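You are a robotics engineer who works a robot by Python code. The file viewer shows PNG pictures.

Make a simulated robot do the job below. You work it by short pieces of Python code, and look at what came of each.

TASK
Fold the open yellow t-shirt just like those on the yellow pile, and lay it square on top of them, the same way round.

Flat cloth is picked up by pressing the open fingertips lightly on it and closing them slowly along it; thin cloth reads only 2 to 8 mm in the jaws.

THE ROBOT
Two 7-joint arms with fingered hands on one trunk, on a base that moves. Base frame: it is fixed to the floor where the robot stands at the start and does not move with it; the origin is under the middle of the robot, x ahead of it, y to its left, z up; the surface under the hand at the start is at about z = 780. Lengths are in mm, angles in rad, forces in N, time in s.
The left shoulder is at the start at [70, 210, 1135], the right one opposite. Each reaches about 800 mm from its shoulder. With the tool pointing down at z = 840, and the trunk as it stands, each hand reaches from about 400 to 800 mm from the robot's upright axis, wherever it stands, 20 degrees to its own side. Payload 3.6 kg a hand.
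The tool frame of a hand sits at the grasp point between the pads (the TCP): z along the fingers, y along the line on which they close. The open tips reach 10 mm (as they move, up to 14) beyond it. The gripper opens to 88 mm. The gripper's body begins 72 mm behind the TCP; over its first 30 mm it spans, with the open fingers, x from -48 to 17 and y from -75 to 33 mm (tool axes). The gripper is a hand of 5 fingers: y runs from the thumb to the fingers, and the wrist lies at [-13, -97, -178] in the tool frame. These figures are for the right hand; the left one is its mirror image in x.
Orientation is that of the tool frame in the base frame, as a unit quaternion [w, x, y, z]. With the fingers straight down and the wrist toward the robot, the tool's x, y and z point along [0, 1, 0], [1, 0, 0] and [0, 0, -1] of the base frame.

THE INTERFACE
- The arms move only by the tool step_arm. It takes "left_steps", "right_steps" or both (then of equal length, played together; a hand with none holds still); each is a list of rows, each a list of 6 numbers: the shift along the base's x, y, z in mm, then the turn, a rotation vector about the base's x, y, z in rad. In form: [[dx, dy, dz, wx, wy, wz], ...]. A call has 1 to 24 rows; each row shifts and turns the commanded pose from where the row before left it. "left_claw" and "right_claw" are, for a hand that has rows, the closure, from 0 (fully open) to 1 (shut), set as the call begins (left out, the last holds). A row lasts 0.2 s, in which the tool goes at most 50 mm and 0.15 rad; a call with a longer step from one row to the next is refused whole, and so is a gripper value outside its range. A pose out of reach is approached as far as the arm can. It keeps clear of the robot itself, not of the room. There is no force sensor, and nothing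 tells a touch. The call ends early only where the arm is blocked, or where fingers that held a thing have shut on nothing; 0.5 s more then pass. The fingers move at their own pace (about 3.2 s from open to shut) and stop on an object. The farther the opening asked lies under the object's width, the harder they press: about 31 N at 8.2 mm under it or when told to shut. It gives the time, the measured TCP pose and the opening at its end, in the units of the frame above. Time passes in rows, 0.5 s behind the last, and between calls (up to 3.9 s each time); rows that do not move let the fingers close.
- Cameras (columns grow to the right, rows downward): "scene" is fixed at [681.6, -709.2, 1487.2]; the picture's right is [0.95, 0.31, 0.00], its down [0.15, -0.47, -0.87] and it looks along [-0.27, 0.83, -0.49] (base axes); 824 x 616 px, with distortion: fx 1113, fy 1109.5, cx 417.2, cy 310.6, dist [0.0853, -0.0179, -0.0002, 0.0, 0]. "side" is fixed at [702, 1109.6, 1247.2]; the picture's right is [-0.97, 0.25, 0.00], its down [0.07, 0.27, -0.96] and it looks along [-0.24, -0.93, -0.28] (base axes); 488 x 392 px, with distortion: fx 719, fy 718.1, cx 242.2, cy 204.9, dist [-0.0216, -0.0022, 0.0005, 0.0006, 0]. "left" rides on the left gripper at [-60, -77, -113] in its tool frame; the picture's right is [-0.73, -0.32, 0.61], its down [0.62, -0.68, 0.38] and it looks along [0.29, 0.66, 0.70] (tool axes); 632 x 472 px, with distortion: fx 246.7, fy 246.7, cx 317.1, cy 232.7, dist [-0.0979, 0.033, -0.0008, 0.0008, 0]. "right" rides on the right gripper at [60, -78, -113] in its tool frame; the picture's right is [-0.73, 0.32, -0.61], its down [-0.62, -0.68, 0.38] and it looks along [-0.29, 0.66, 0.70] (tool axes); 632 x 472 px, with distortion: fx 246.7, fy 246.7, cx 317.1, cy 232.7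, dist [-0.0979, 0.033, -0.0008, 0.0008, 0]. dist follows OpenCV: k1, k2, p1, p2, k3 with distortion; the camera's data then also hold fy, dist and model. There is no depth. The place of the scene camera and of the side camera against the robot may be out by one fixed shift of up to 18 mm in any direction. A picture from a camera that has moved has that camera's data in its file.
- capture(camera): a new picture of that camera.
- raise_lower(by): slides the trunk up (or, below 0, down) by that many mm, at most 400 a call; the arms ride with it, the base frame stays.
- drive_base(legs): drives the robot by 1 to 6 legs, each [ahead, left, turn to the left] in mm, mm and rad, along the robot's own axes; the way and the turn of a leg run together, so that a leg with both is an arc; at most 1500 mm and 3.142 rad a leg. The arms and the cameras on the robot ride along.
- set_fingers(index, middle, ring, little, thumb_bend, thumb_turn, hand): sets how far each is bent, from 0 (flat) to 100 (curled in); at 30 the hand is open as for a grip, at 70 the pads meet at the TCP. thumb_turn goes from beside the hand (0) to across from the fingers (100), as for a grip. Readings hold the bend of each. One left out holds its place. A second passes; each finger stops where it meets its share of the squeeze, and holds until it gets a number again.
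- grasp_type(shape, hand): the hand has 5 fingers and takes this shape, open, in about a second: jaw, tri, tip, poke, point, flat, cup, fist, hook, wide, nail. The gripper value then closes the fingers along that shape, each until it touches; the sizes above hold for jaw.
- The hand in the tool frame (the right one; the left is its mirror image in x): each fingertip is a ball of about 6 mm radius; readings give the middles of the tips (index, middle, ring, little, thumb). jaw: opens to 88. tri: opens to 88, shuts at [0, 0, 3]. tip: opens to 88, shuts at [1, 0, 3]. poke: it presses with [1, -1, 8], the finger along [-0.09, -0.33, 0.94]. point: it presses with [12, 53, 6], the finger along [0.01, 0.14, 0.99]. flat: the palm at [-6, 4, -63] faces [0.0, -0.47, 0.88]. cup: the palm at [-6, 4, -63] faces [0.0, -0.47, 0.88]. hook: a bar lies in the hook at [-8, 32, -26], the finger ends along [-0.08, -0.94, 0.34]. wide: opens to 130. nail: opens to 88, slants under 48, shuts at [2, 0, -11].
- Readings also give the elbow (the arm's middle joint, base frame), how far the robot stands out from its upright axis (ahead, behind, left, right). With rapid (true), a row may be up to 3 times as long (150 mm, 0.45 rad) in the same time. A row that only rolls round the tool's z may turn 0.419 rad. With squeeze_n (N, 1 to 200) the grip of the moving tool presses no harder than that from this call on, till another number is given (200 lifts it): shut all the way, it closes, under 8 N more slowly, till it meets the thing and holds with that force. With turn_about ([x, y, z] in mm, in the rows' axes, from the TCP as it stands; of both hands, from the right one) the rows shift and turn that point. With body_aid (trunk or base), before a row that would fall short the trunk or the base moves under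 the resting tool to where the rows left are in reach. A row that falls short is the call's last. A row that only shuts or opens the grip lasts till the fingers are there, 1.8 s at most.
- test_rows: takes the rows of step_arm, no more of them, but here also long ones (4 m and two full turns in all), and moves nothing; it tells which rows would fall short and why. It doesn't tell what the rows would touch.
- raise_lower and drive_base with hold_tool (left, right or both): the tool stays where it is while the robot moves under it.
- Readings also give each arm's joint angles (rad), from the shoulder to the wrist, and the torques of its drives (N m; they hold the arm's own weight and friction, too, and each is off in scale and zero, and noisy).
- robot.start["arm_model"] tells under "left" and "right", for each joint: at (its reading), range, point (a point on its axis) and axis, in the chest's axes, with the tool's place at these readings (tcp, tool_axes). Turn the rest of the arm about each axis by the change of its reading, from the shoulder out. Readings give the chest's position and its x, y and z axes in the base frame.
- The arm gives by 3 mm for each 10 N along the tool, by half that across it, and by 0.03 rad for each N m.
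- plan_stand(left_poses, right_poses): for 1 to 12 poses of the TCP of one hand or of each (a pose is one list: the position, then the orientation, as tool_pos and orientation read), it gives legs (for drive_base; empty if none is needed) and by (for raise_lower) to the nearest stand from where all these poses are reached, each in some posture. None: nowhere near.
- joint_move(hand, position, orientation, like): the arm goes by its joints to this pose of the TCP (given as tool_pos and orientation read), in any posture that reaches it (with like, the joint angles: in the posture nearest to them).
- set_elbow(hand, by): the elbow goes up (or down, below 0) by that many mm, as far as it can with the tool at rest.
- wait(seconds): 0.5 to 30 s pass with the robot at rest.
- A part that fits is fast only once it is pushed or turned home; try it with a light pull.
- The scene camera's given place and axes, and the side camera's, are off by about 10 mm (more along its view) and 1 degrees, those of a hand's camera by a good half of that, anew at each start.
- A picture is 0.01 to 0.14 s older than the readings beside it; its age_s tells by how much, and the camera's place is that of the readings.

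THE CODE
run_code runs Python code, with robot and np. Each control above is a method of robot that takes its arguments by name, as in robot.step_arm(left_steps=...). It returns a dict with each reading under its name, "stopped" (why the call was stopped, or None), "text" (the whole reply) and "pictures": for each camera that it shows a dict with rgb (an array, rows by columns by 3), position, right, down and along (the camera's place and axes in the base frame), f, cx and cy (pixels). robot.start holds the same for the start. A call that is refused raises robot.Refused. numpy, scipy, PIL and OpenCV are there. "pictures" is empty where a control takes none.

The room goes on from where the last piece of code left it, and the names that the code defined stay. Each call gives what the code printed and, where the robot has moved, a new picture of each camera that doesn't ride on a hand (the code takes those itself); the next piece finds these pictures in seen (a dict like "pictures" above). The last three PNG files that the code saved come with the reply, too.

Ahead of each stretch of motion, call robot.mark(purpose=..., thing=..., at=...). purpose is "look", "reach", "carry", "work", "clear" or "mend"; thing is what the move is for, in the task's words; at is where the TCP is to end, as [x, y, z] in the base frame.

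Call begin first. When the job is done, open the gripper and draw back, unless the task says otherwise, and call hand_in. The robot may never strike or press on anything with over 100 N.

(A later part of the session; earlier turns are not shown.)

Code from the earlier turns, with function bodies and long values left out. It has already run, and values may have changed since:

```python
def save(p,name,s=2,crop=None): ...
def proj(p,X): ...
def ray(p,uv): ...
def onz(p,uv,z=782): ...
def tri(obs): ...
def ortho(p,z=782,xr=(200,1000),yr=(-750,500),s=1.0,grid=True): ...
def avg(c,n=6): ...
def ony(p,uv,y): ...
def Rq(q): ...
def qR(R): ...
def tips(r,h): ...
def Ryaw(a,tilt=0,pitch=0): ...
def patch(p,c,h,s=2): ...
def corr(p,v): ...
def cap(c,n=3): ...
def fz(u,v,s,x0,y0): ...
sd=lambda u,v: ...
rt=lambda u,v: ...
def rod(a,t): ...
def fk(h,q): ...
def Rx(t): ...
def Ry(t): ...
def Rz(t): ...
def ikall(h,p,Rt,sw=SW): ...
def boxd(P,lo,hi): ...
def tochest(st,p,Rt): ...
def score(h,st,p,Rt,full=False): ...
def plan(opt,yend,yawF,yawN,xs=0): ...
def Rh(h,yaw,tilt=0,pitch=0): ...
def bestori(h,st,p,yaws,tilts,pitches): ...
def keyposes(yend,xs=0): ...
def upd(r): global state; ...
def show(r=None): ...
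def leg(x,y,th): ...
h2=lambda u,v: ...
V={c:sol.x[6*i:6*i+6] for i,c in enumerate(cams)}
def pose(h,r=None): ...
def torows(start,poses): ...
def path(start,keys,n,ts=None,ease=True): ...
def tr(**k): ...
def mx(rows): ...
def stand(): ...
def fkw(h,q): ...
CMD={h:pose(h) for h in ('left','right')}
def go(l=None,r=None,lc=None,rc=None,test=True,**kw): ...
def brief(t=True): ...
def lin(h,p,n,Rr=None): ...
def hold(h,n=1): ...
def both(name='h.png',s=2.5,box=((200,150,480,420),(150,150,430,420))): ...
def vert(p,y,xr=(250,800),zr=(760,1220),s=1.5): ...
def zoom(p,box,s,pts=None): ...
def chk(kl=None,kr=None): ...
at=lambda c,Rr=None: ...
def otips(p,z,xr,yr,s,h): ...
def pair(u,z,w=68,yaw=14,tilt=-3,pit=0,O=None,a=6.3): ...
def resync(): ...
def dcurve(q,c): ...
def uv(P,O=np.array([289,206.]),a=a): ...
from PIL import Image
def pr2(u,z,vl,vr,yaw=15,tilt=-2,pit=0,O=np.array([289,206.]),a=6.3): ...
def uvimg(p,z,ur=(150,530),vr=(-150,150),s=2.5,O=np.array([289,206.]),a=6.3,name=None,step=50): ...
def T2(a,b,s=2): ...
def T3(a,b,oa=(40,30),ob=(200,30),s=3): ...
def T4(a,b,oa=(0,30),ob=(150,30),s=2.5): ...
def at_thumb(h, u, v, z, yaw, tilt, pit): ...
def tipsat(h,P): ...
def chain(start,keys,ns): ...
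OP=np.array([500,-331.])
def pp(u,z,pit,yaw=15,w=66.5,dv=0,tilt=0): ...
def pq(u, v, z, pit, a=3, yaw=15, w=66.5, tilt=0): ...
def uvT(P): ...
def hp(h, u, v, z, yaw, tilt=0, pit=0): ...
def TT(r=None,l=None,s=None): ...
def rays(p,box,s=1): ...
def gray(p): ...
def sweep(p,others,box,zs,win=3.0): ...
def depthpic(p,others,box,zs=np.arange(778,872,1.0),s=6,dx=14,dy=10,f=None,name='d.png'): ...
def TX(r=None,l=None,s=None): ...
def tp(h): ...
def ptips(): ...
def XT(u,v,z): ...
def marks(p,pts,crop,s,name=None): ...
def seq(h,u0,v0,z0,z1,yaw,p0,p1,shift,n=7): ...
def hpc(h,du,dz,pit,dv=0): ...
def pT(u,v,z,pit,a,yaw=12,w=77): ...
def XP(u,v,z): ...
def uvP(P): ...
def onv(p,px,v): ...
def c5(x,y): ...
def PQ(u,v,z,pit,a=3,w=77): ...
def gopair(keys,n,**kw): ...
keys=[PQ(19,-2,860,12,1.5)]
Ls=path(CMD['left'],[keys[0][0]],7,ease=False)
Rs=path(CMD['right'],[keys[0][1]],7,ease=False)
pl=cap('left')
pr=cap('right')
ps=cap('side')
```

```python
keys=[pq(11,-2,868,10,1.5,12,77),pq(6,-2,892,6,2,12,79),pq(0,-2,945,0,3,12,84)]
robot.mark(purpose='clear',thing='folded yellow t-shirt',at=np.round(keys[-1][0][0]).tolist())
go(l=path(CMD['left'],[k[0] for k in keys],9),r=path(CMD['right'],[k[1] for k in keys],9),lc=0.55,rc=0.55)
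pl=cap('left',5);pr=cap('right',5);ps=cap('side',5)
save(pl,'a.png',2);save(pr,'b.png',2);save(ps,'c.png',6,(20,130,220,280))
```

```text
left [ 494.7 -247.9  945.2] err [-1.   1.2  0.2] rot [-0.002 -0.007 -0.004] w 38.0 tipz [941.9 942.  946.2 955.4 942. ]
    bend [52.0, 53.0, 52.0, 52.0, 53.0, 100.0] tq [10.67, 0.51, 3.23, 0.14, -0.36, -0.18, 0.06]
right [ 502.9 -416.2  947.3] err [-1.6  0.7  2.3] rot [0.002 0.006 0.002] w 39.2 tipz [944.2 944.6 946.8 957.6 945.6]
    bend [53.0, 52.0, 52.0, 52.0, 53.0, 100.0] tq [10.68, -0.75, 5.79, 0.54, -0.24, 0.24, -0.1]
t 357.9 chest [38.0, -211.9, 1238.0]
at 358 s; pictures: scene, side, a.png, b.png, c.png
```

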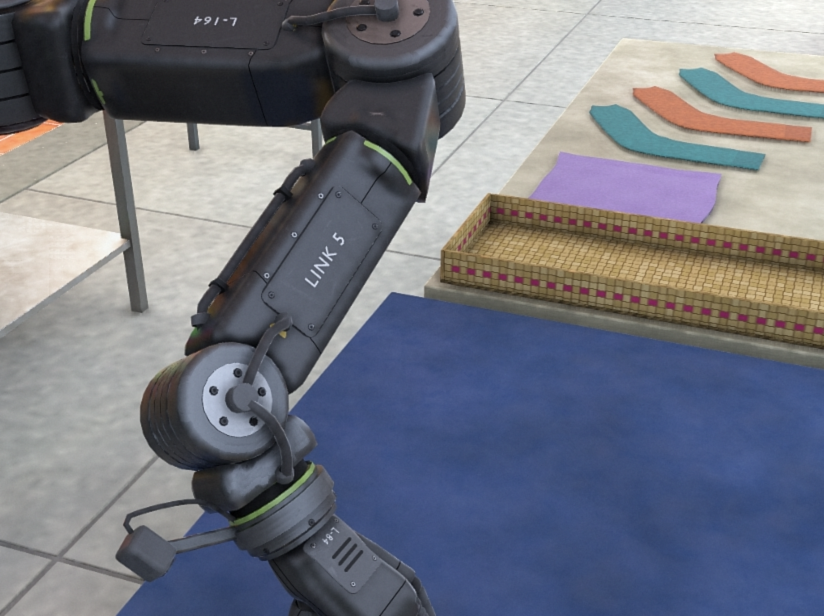

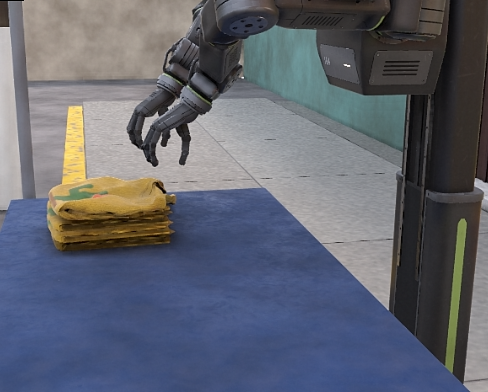

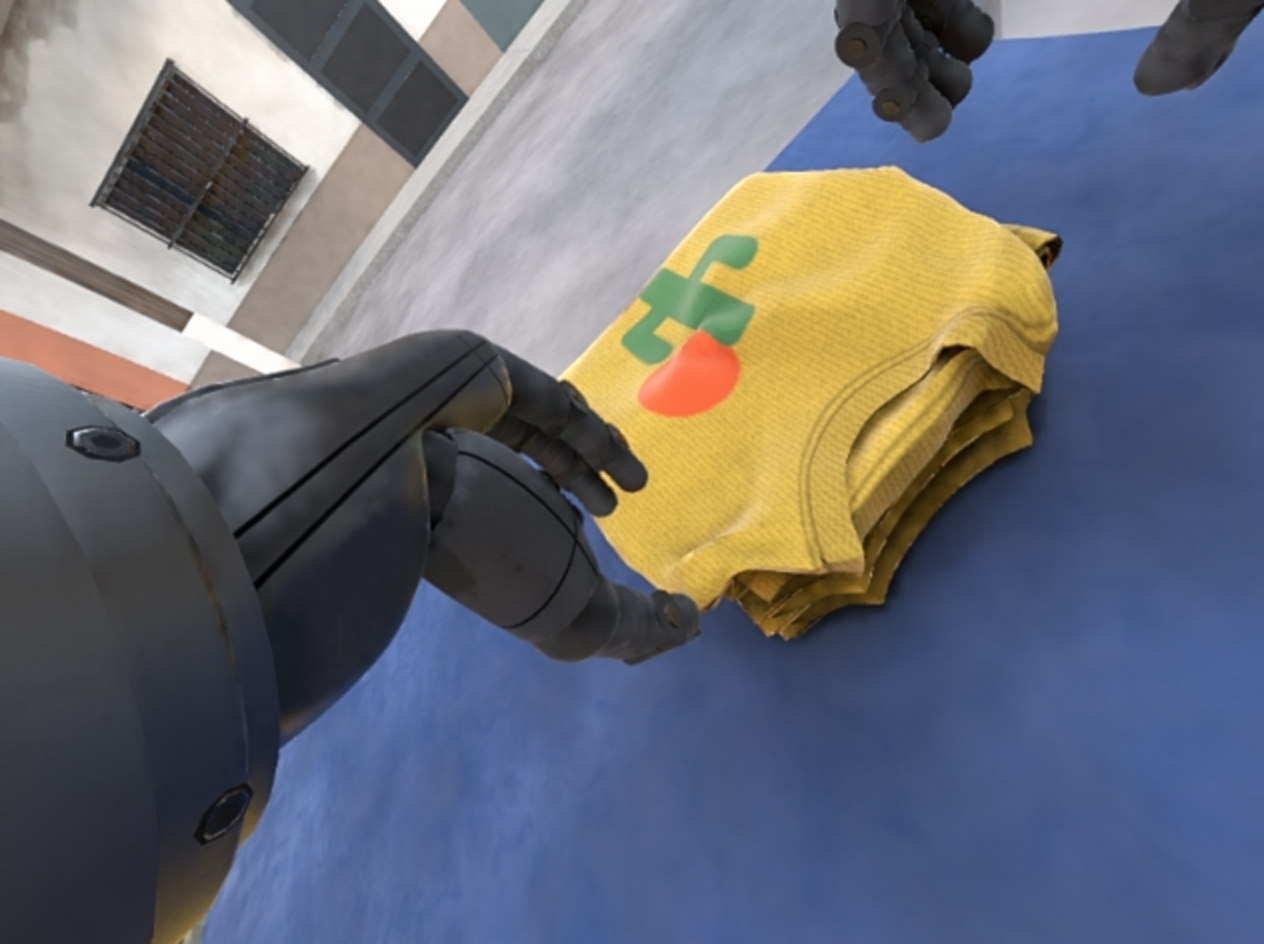

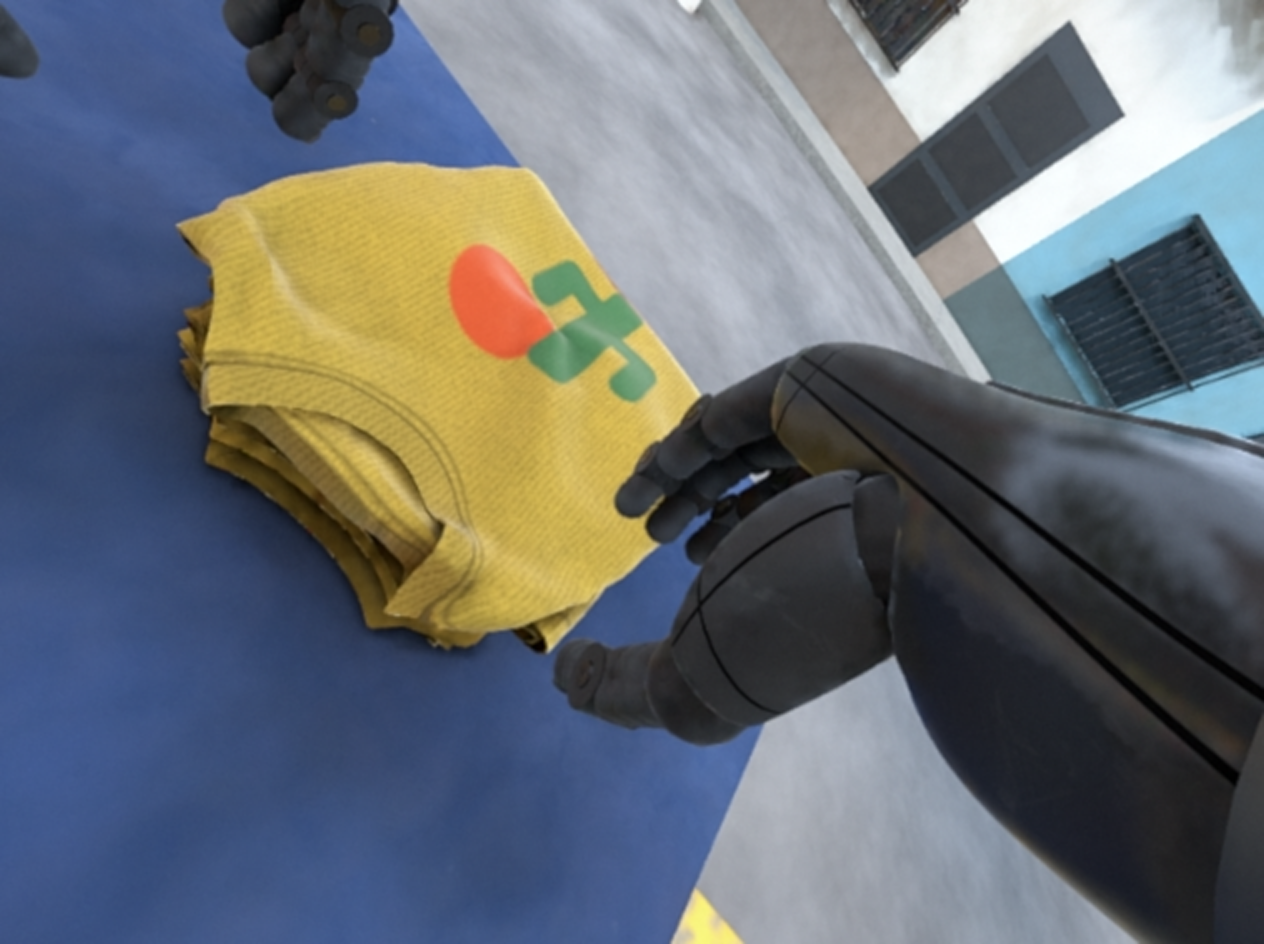

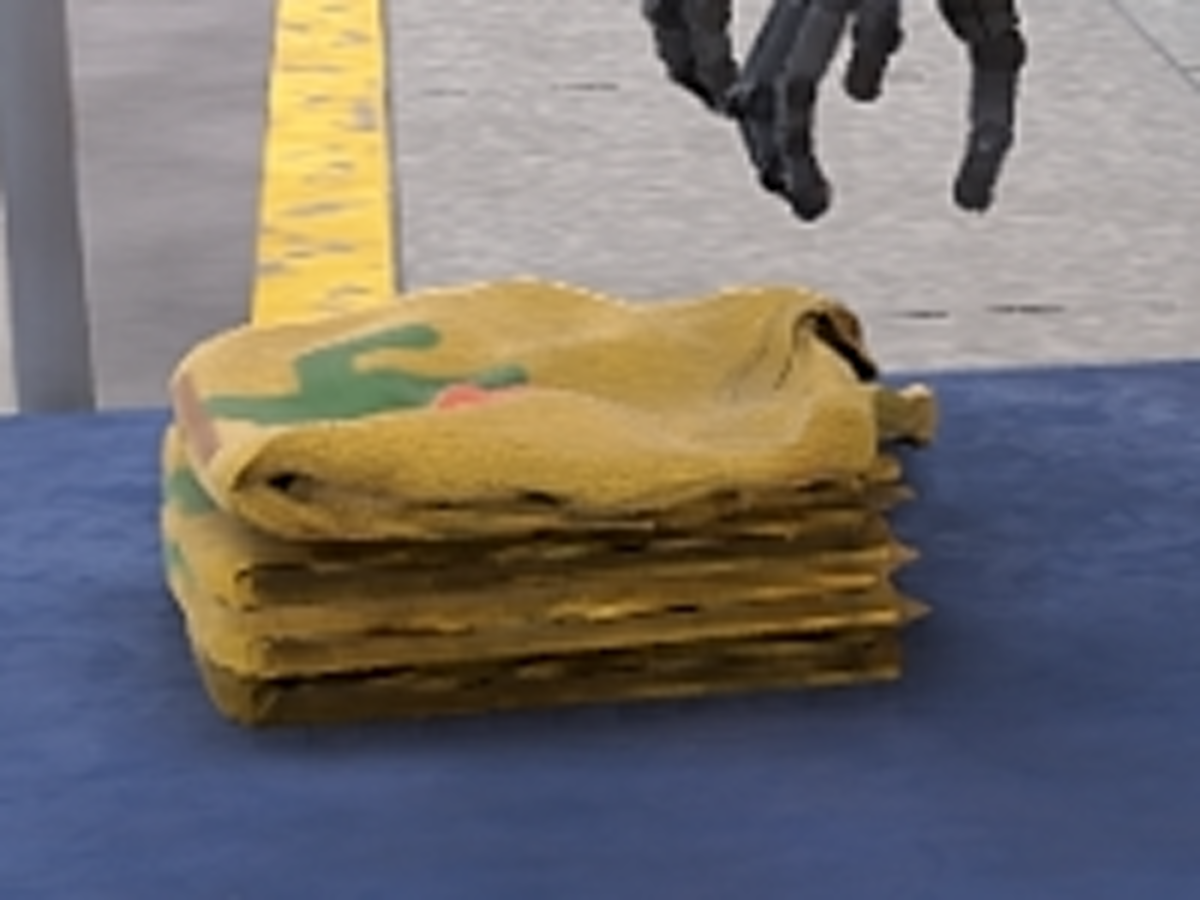

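```python
Z,Q,P=depthpic(pl,[pr],(270,70,545,330),zs=np.arange(800,905,1.0),s=5,dx=14,dy=11,f=uvP,name='a.png')
Z,Q,P=depthpic(pr,[pl],(80,70,360,335),zs=np.arange(800,905,1.0),s=5,dx=14,dy=11,f=uvP,name='b.png')
Image.fromarray(np.hstack([uvimg(pl,862,(-40,260),(-150,150),2.2,OP,3,step=25),uvimg(pr,862,(-40,260),(-150,150),2.2,OP,3,step=25)])).save('c.png')
```

```text
at 358 s; pictures: a.png, b.png, c.png
```

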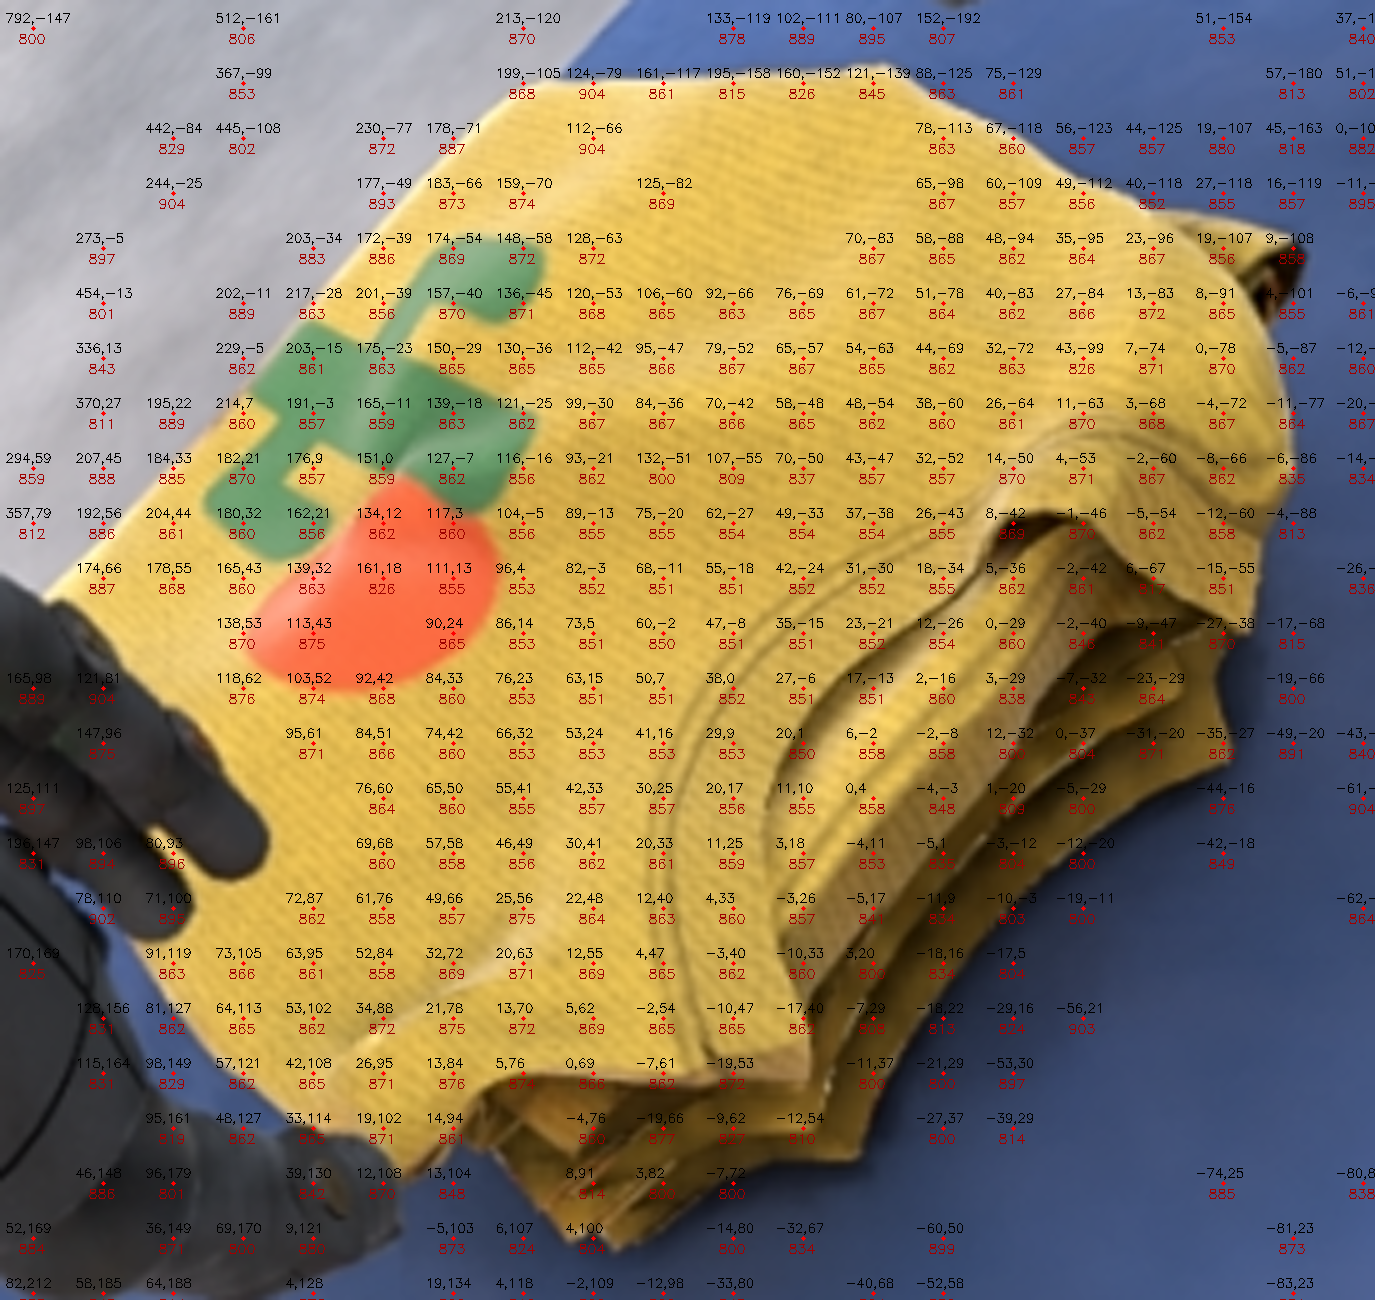

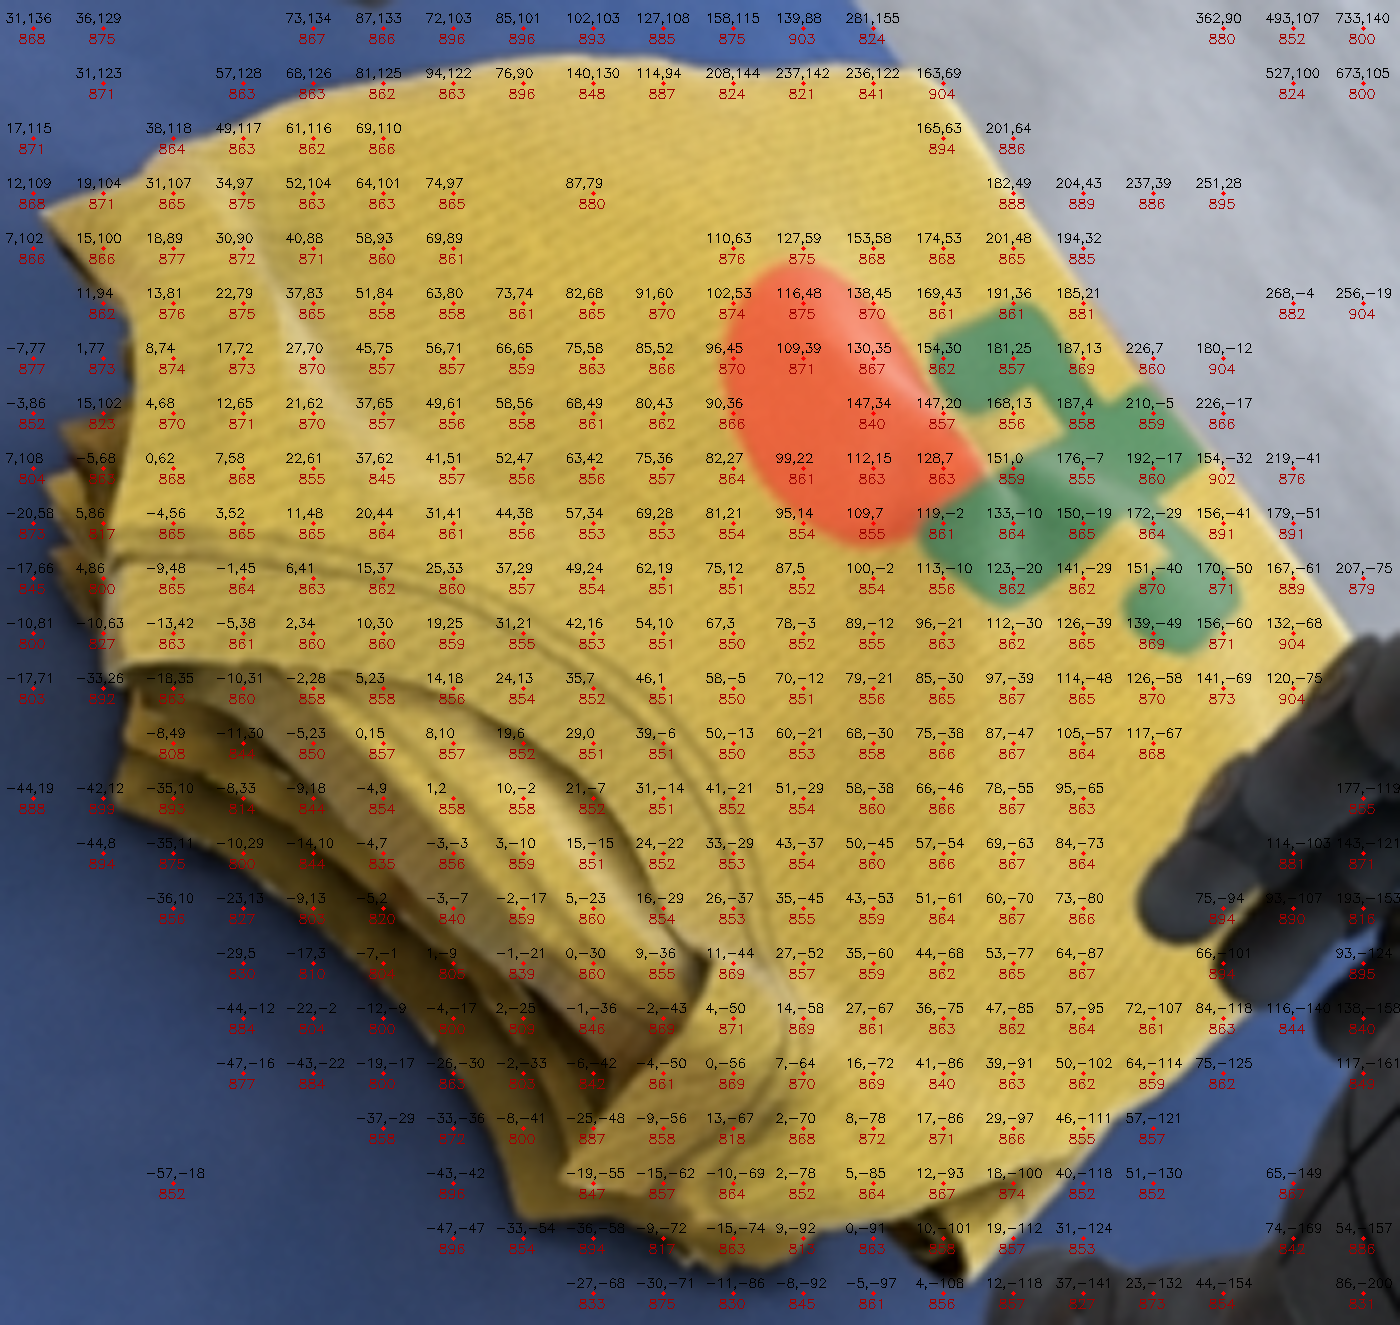

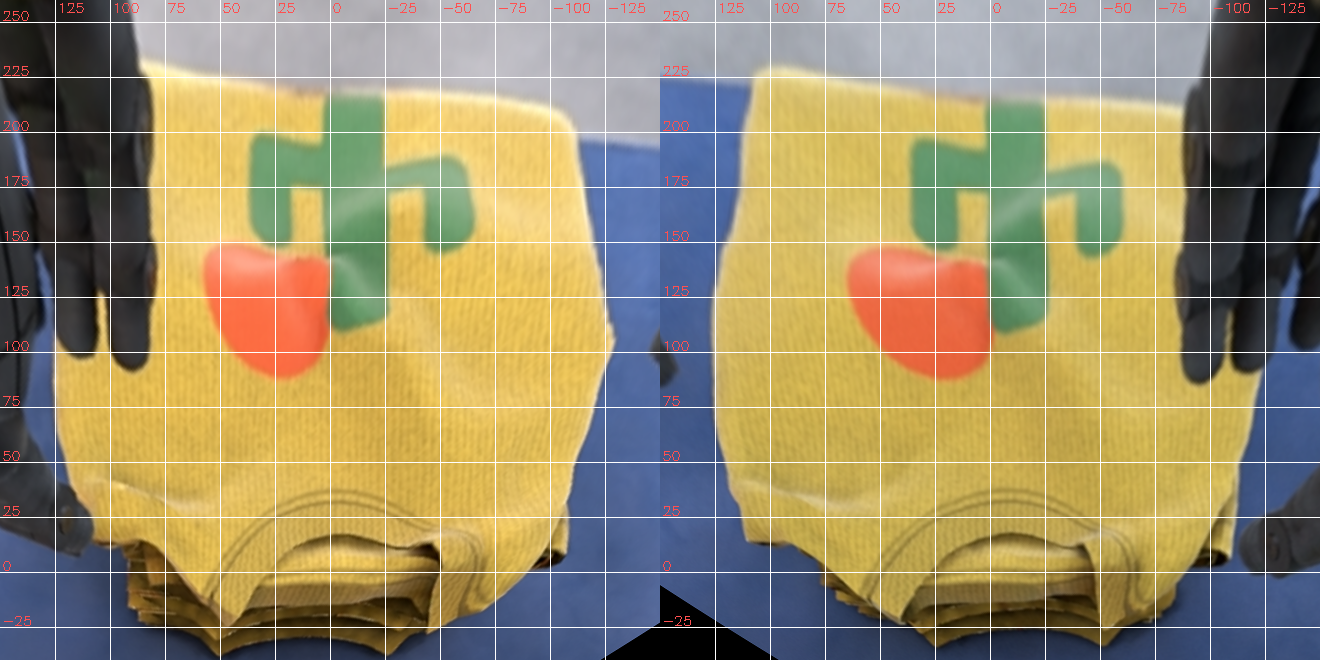

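```python
names=[k for k,v in globals().items() if not k.startswith('_')]
pics=[k for k in names if isinstance(globals()[k],dict) and 'rgb' in globals()[k]]
print(pics)
print([k for k in names if callable(globals()[k])])
for k in pics: print(k,np.round(globals()[k]['position']),np.array(globals()[k]['rgb']).shape)
sp=robot.start['pictures']; print(sp.keys())
save(sp['scene'],'a.png',1.5);save(sp['side'],'b.png',2.5)
```

```text
['S', 'R', 'SC', 'pc', 'Rc', 'pl', 'ps', 'L3', 'R3', 'Lc', 'pr', 'pd', 'pl0', 'pr0', 'pd0', 'plA', 'prA', 'ps2']
['save', 'proj', 'ray', 'onz', 'tri', 'ortho', 'avg', 'Rot', 'ony', 'Rq', 'qR', 'tips', 'Ryaw', 'patch', 'least_squares', 'corr', 'cap', 'fz', 'sd', 'rt', 'rod', 'fk', 'Rx', 'Ry', 'Rz', 'ikall', 'boxd', 'tochest', 'score', 'plan', 'Rh', 'bestori', 'keyposes', 'upd', 'show', 'leg', 'h2', 'Slerp', 'PchipInterpolator', 'pose', 'torows', 'path', 'tr', 'mx', 'stand', 'fkw', 'fullplan', 'go', 'brief', 'lin', 'hold', 'both', 'vert', 'zoom', 'chk', 'tp', 'at', 'otips', 'pair', 'seq', 'resync', 'f', 'dcurve', 'uv', 'pr2', 'uvimg', 'T2', 'T3', 'T4', 'at_thumb', 'tipsat', 'chain', 'onv', 'pp', 'pq', 'uvT', 'hp', 'TT', 'rays', 'gray', 'sweep', 'depthpic', 'TX', 'ptips', 'XT', 'marks', 'hpc', 'pT', 'XP', 'uvP', 'c5', 'PQ', 'gopair']
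S [ 702. 1110. 1247.] (392, 488, 3)
R [ 488.   -5. 1157.] (472, 632, 3)
SC [ 682. -709. 1487.] (616, 824, 3)
pc [ 672. -685. 1484.] (616, 824, 3)
Rc [239. 162. 935.] (472, 632, 3)
pl [ 405. -289. 1059.] (472, 632, 3)
ps [ 704. 1114. 1251.] (392, 488, 3)
L3 [631.  40. 936.] (472, 632, 3)
R3 [249.  88. 929.] (472, 632, 3)
Lc [216. 241. 941.] (472, 632, 3)
pr [ 427. -382. 1053.] (472, 632, 3)
pd [ 704. 1114. 1251.] (392, 488, 3)
pl0 [ 435.  -20. 1041.] (472, 632, 3)
pr0 [ 397. -103.  909.] (472, 632, 3)
pd0 [ 704. 1114. 1251.] (392, 488, 3)
plA [473.  18. 968.] (472, 632, 3)
prA [ 377. -111.  988.] (472, 632, 3)
ps2 [ 704. 1114. 1251.] (392, 488, 3)
dict_keys(['scene', 'right', 'left', 'side'])
at 358 s; pictures: a.png, b.png
```

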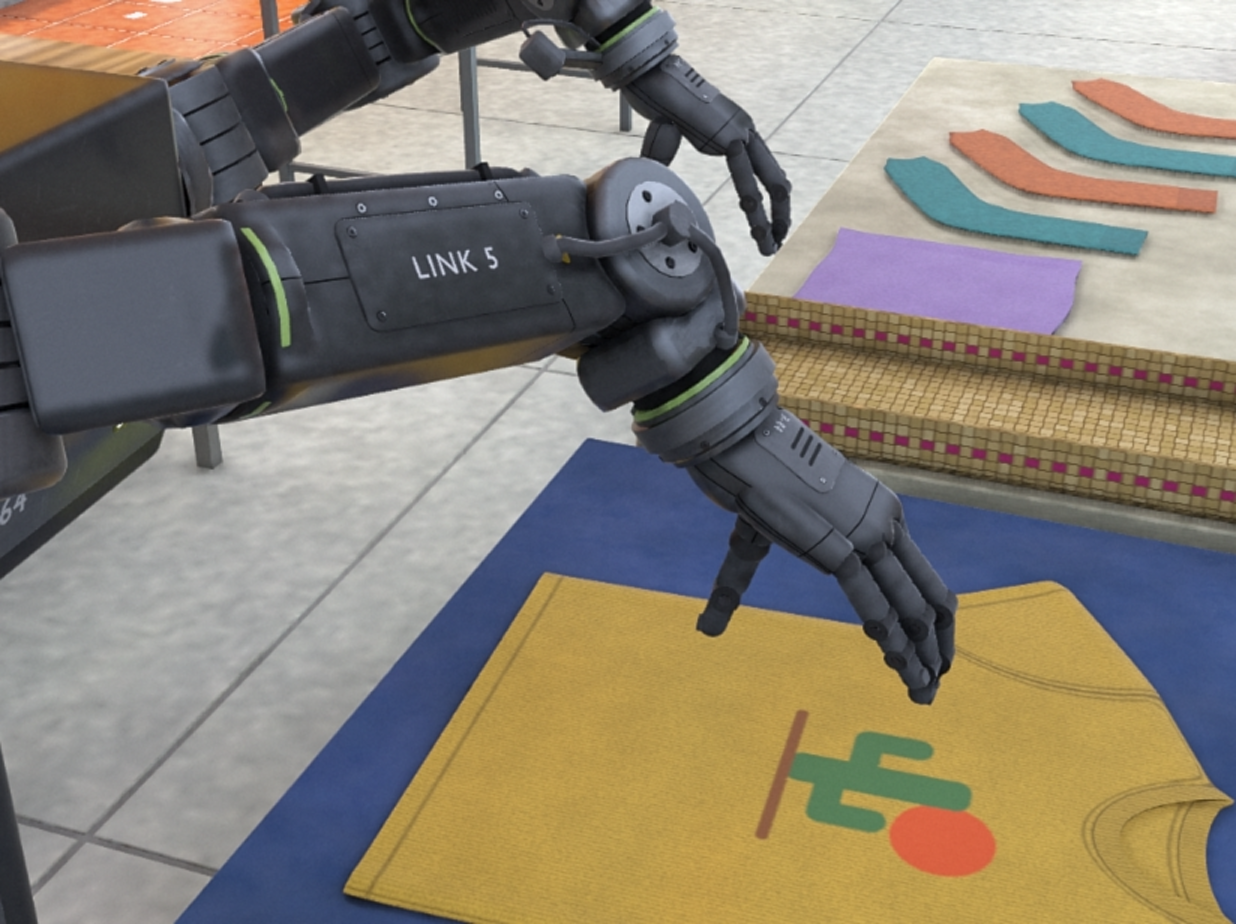

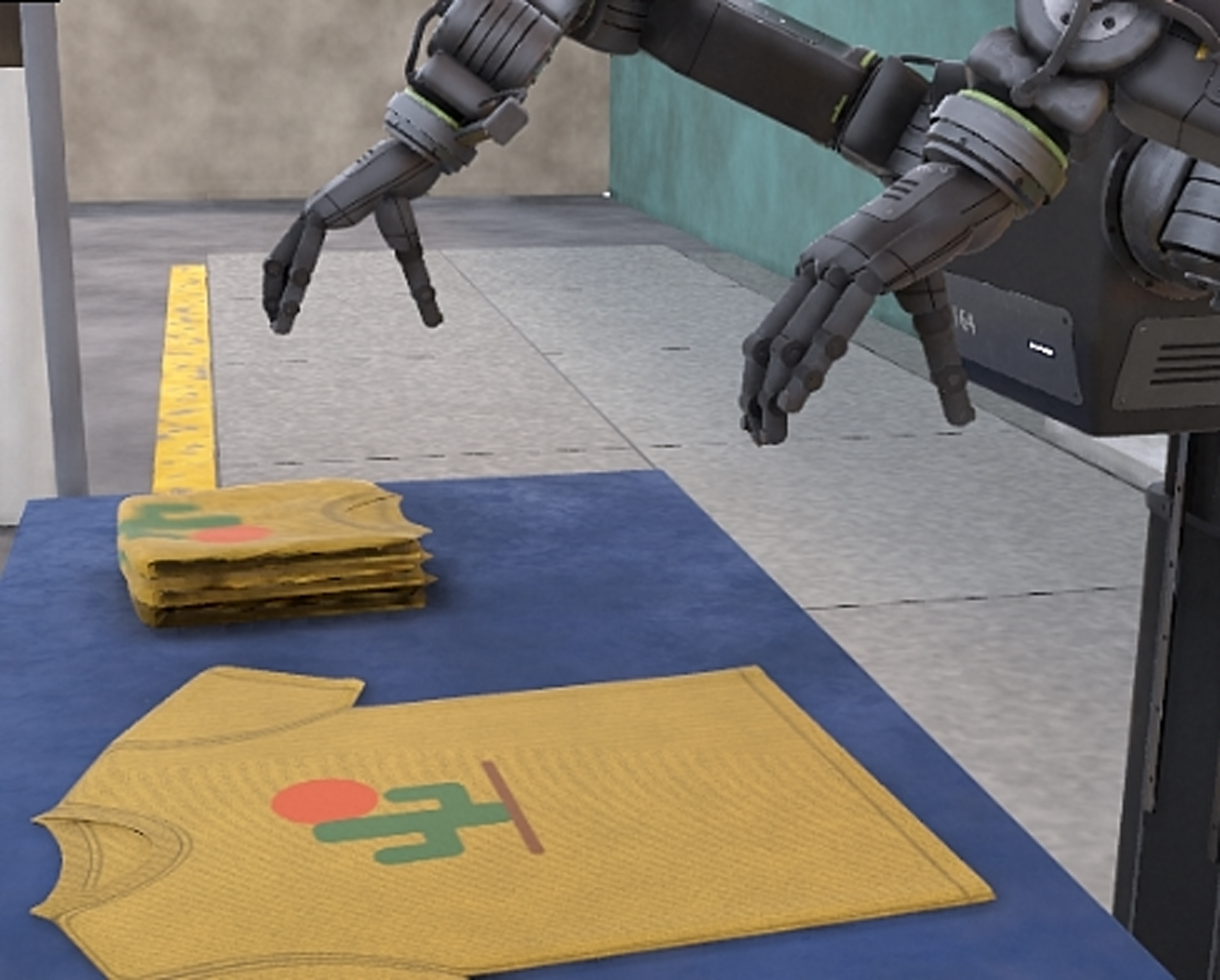

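```python
s0=corr(sp['scene'],V['scene']); d0=corr(sp['side'],V['side'])
O2_=np.array([289,206.])
a=uvimg(s0,783,(-40,560),(-320,320),1.2,O2_,6.3,step=50); b=uvimg(d0,783,(-40,560),(-320,320),1.2,O2_,6.3,step=50)
Image.fromarray(np.hstack([a,b])).save('a.png')
Image.fromarray(np.hstack([uvimg(d0,833,(-40,260),(-150,150),2.2,OP,3,step=25),uvimg(ps,862,(-40,260),(-150,150),2.2,OP,3,step=25)])).save('b.png')
```

```text
at 358 s; pictures: a.png, b.png
```

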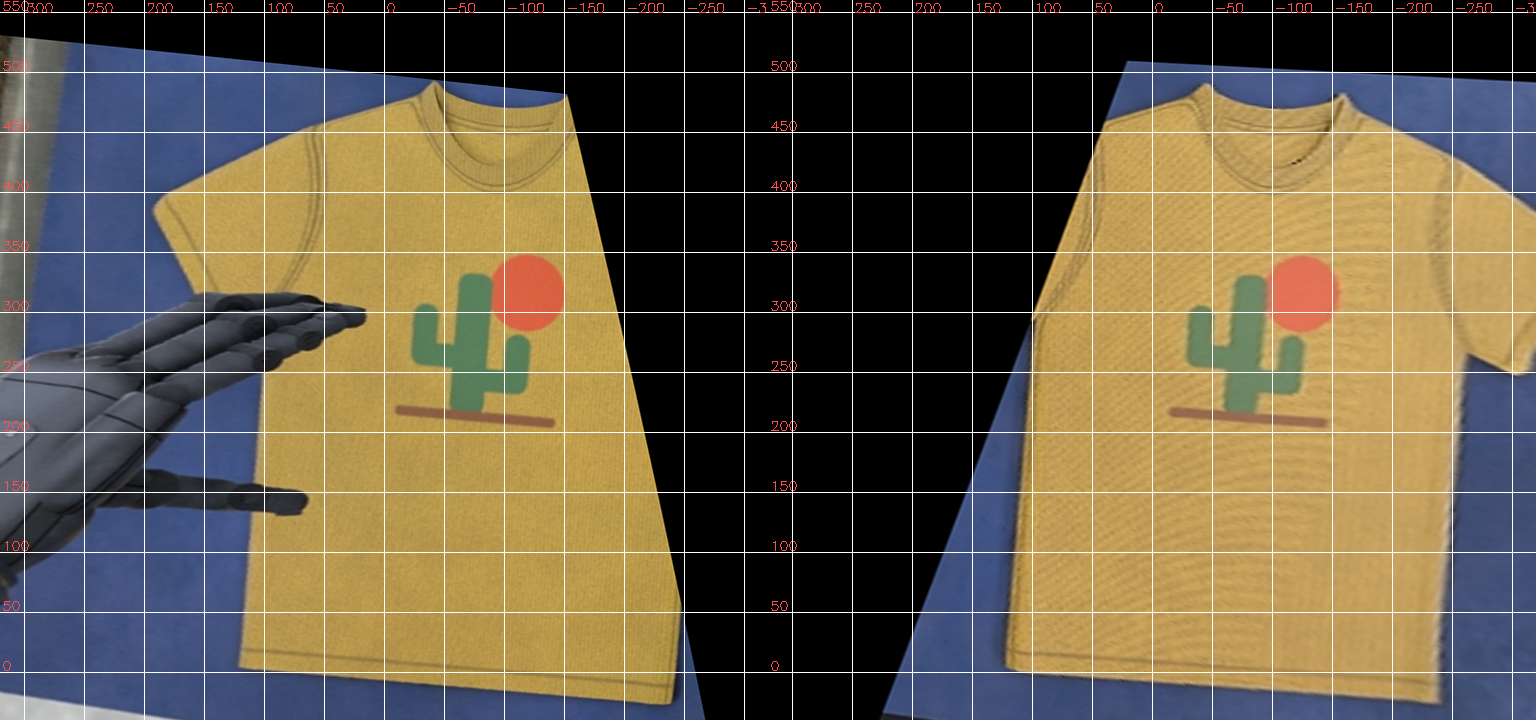

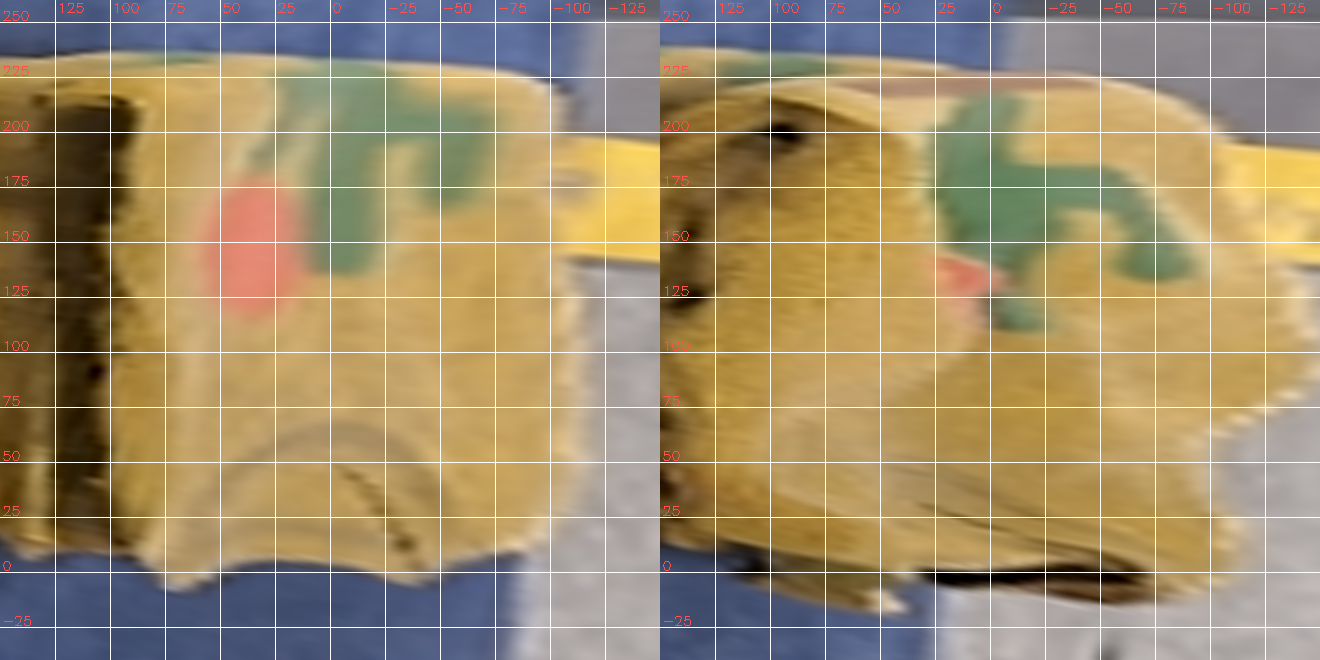

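```python
import linecache, re
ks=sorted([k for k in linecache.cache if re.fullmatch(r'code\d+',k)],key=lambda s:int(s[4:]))
print(len(ks))
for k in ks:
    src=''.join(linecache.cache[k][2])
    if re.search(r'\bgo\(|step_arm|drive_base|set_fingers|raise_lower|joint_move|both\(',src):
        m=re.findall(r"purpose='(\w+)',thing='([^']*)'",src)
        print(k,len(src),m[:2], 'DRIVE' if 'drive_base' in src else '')
```

```text
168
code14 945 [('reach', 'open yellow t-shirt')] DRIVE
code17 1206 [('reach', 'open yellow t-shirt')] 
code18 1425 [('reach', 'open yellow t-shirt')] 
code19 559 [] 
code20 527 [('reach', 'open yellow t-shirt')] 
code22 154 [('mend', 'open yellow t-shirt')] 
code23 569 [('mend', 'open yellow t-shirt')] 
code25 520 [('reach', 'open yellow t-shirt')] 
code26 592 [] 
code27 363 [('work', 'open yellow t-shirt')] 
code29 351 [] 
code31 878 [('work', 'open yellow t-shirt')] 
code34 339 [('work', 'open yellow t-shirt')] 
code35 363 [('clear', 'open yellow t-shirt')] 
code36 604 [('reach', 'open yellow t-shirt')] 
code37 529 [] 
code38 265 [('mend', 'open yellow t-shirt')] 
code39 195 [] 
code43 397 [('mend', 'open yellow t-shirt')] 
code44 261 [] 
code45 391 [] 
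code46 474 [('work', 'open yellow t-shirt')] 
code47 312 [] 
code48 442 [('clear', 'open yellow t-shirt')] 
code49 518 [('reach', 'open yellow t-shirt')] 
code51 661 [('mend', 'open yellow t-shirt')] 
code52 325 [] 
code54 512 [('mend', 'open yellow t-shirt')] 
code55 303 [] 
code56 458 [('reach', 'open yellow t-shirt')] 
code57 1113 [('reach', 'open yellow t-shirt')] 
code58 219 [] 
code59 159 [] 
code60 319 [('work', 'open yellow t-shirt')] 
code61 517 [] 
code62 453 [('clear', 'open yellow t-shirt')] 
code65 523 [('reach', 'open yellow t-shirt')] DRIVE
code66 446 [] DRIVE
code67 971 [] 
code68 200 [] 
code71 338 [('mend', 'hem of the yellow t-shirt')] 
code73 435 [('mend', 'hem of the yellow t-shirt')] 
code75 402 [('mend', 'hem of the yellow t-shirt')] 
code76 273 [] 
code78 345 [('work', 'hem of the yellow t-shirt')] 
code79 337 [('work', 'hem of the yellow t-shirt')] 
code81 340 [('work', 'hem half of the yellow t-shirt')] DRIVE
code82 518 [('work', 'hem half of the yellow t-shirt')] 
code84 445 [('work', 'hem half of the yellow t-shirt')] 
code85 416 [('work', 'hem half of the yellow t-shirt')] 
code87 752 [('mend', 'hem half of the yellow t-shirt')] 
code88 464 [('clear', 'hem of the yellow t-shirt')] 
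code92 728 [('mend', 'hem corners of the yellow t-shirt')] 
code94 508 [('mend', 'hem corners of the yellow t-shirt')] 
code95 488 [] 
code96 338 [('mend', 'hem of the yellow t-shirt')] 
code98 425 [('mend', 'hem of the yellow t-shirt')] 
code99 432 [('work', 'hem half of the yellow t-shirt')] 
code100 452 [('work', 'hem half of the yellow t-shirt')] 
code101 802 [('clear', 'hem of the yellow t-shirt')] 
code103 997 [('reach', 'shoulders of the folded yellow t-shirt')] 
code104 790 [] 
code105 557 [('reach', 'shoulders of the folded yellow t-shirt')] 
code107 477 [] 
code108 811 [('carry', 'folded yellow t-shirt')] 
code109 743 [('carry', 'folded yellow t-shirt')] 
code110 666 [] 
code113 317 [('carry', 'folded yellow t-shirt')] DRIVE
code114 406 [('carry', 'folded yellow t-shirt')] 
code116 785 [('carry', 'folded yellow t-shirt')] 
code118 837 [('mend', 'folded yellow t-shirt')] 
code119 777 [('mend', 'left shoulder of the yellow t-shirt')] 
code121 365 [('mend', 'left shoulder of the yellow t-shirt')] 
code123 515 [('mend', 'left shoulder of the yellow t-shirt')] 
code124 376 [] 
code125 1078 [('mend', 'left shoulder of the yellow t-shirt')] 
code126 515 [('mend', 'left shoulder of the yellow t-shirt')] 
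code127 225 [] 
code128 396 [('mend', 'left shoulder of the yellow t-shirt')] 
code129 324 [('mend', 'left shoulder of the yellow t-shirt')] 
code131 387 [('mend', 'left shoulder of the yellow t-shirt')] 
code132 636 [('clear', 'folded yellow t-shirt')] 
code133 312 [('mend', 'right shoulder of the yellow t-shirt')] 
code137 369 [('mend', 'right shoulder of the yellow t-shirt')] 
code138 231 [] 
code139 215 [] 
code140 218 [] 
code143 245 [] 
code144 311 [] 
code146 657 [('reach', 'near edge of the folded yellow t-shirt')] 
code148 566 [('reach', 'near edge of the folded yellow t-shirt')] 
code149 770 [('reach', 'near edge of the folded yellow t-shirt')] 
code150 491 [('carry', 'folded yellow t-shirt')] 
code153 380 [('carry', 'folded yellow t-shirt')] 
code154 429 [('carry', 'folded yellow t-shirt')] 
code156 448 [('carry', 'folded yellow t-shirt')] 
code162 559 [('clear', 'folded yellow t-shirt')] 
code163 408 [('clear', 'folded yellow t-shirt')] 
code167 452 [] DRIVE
at 358 s; pictures: none, as the robot has not moved
```

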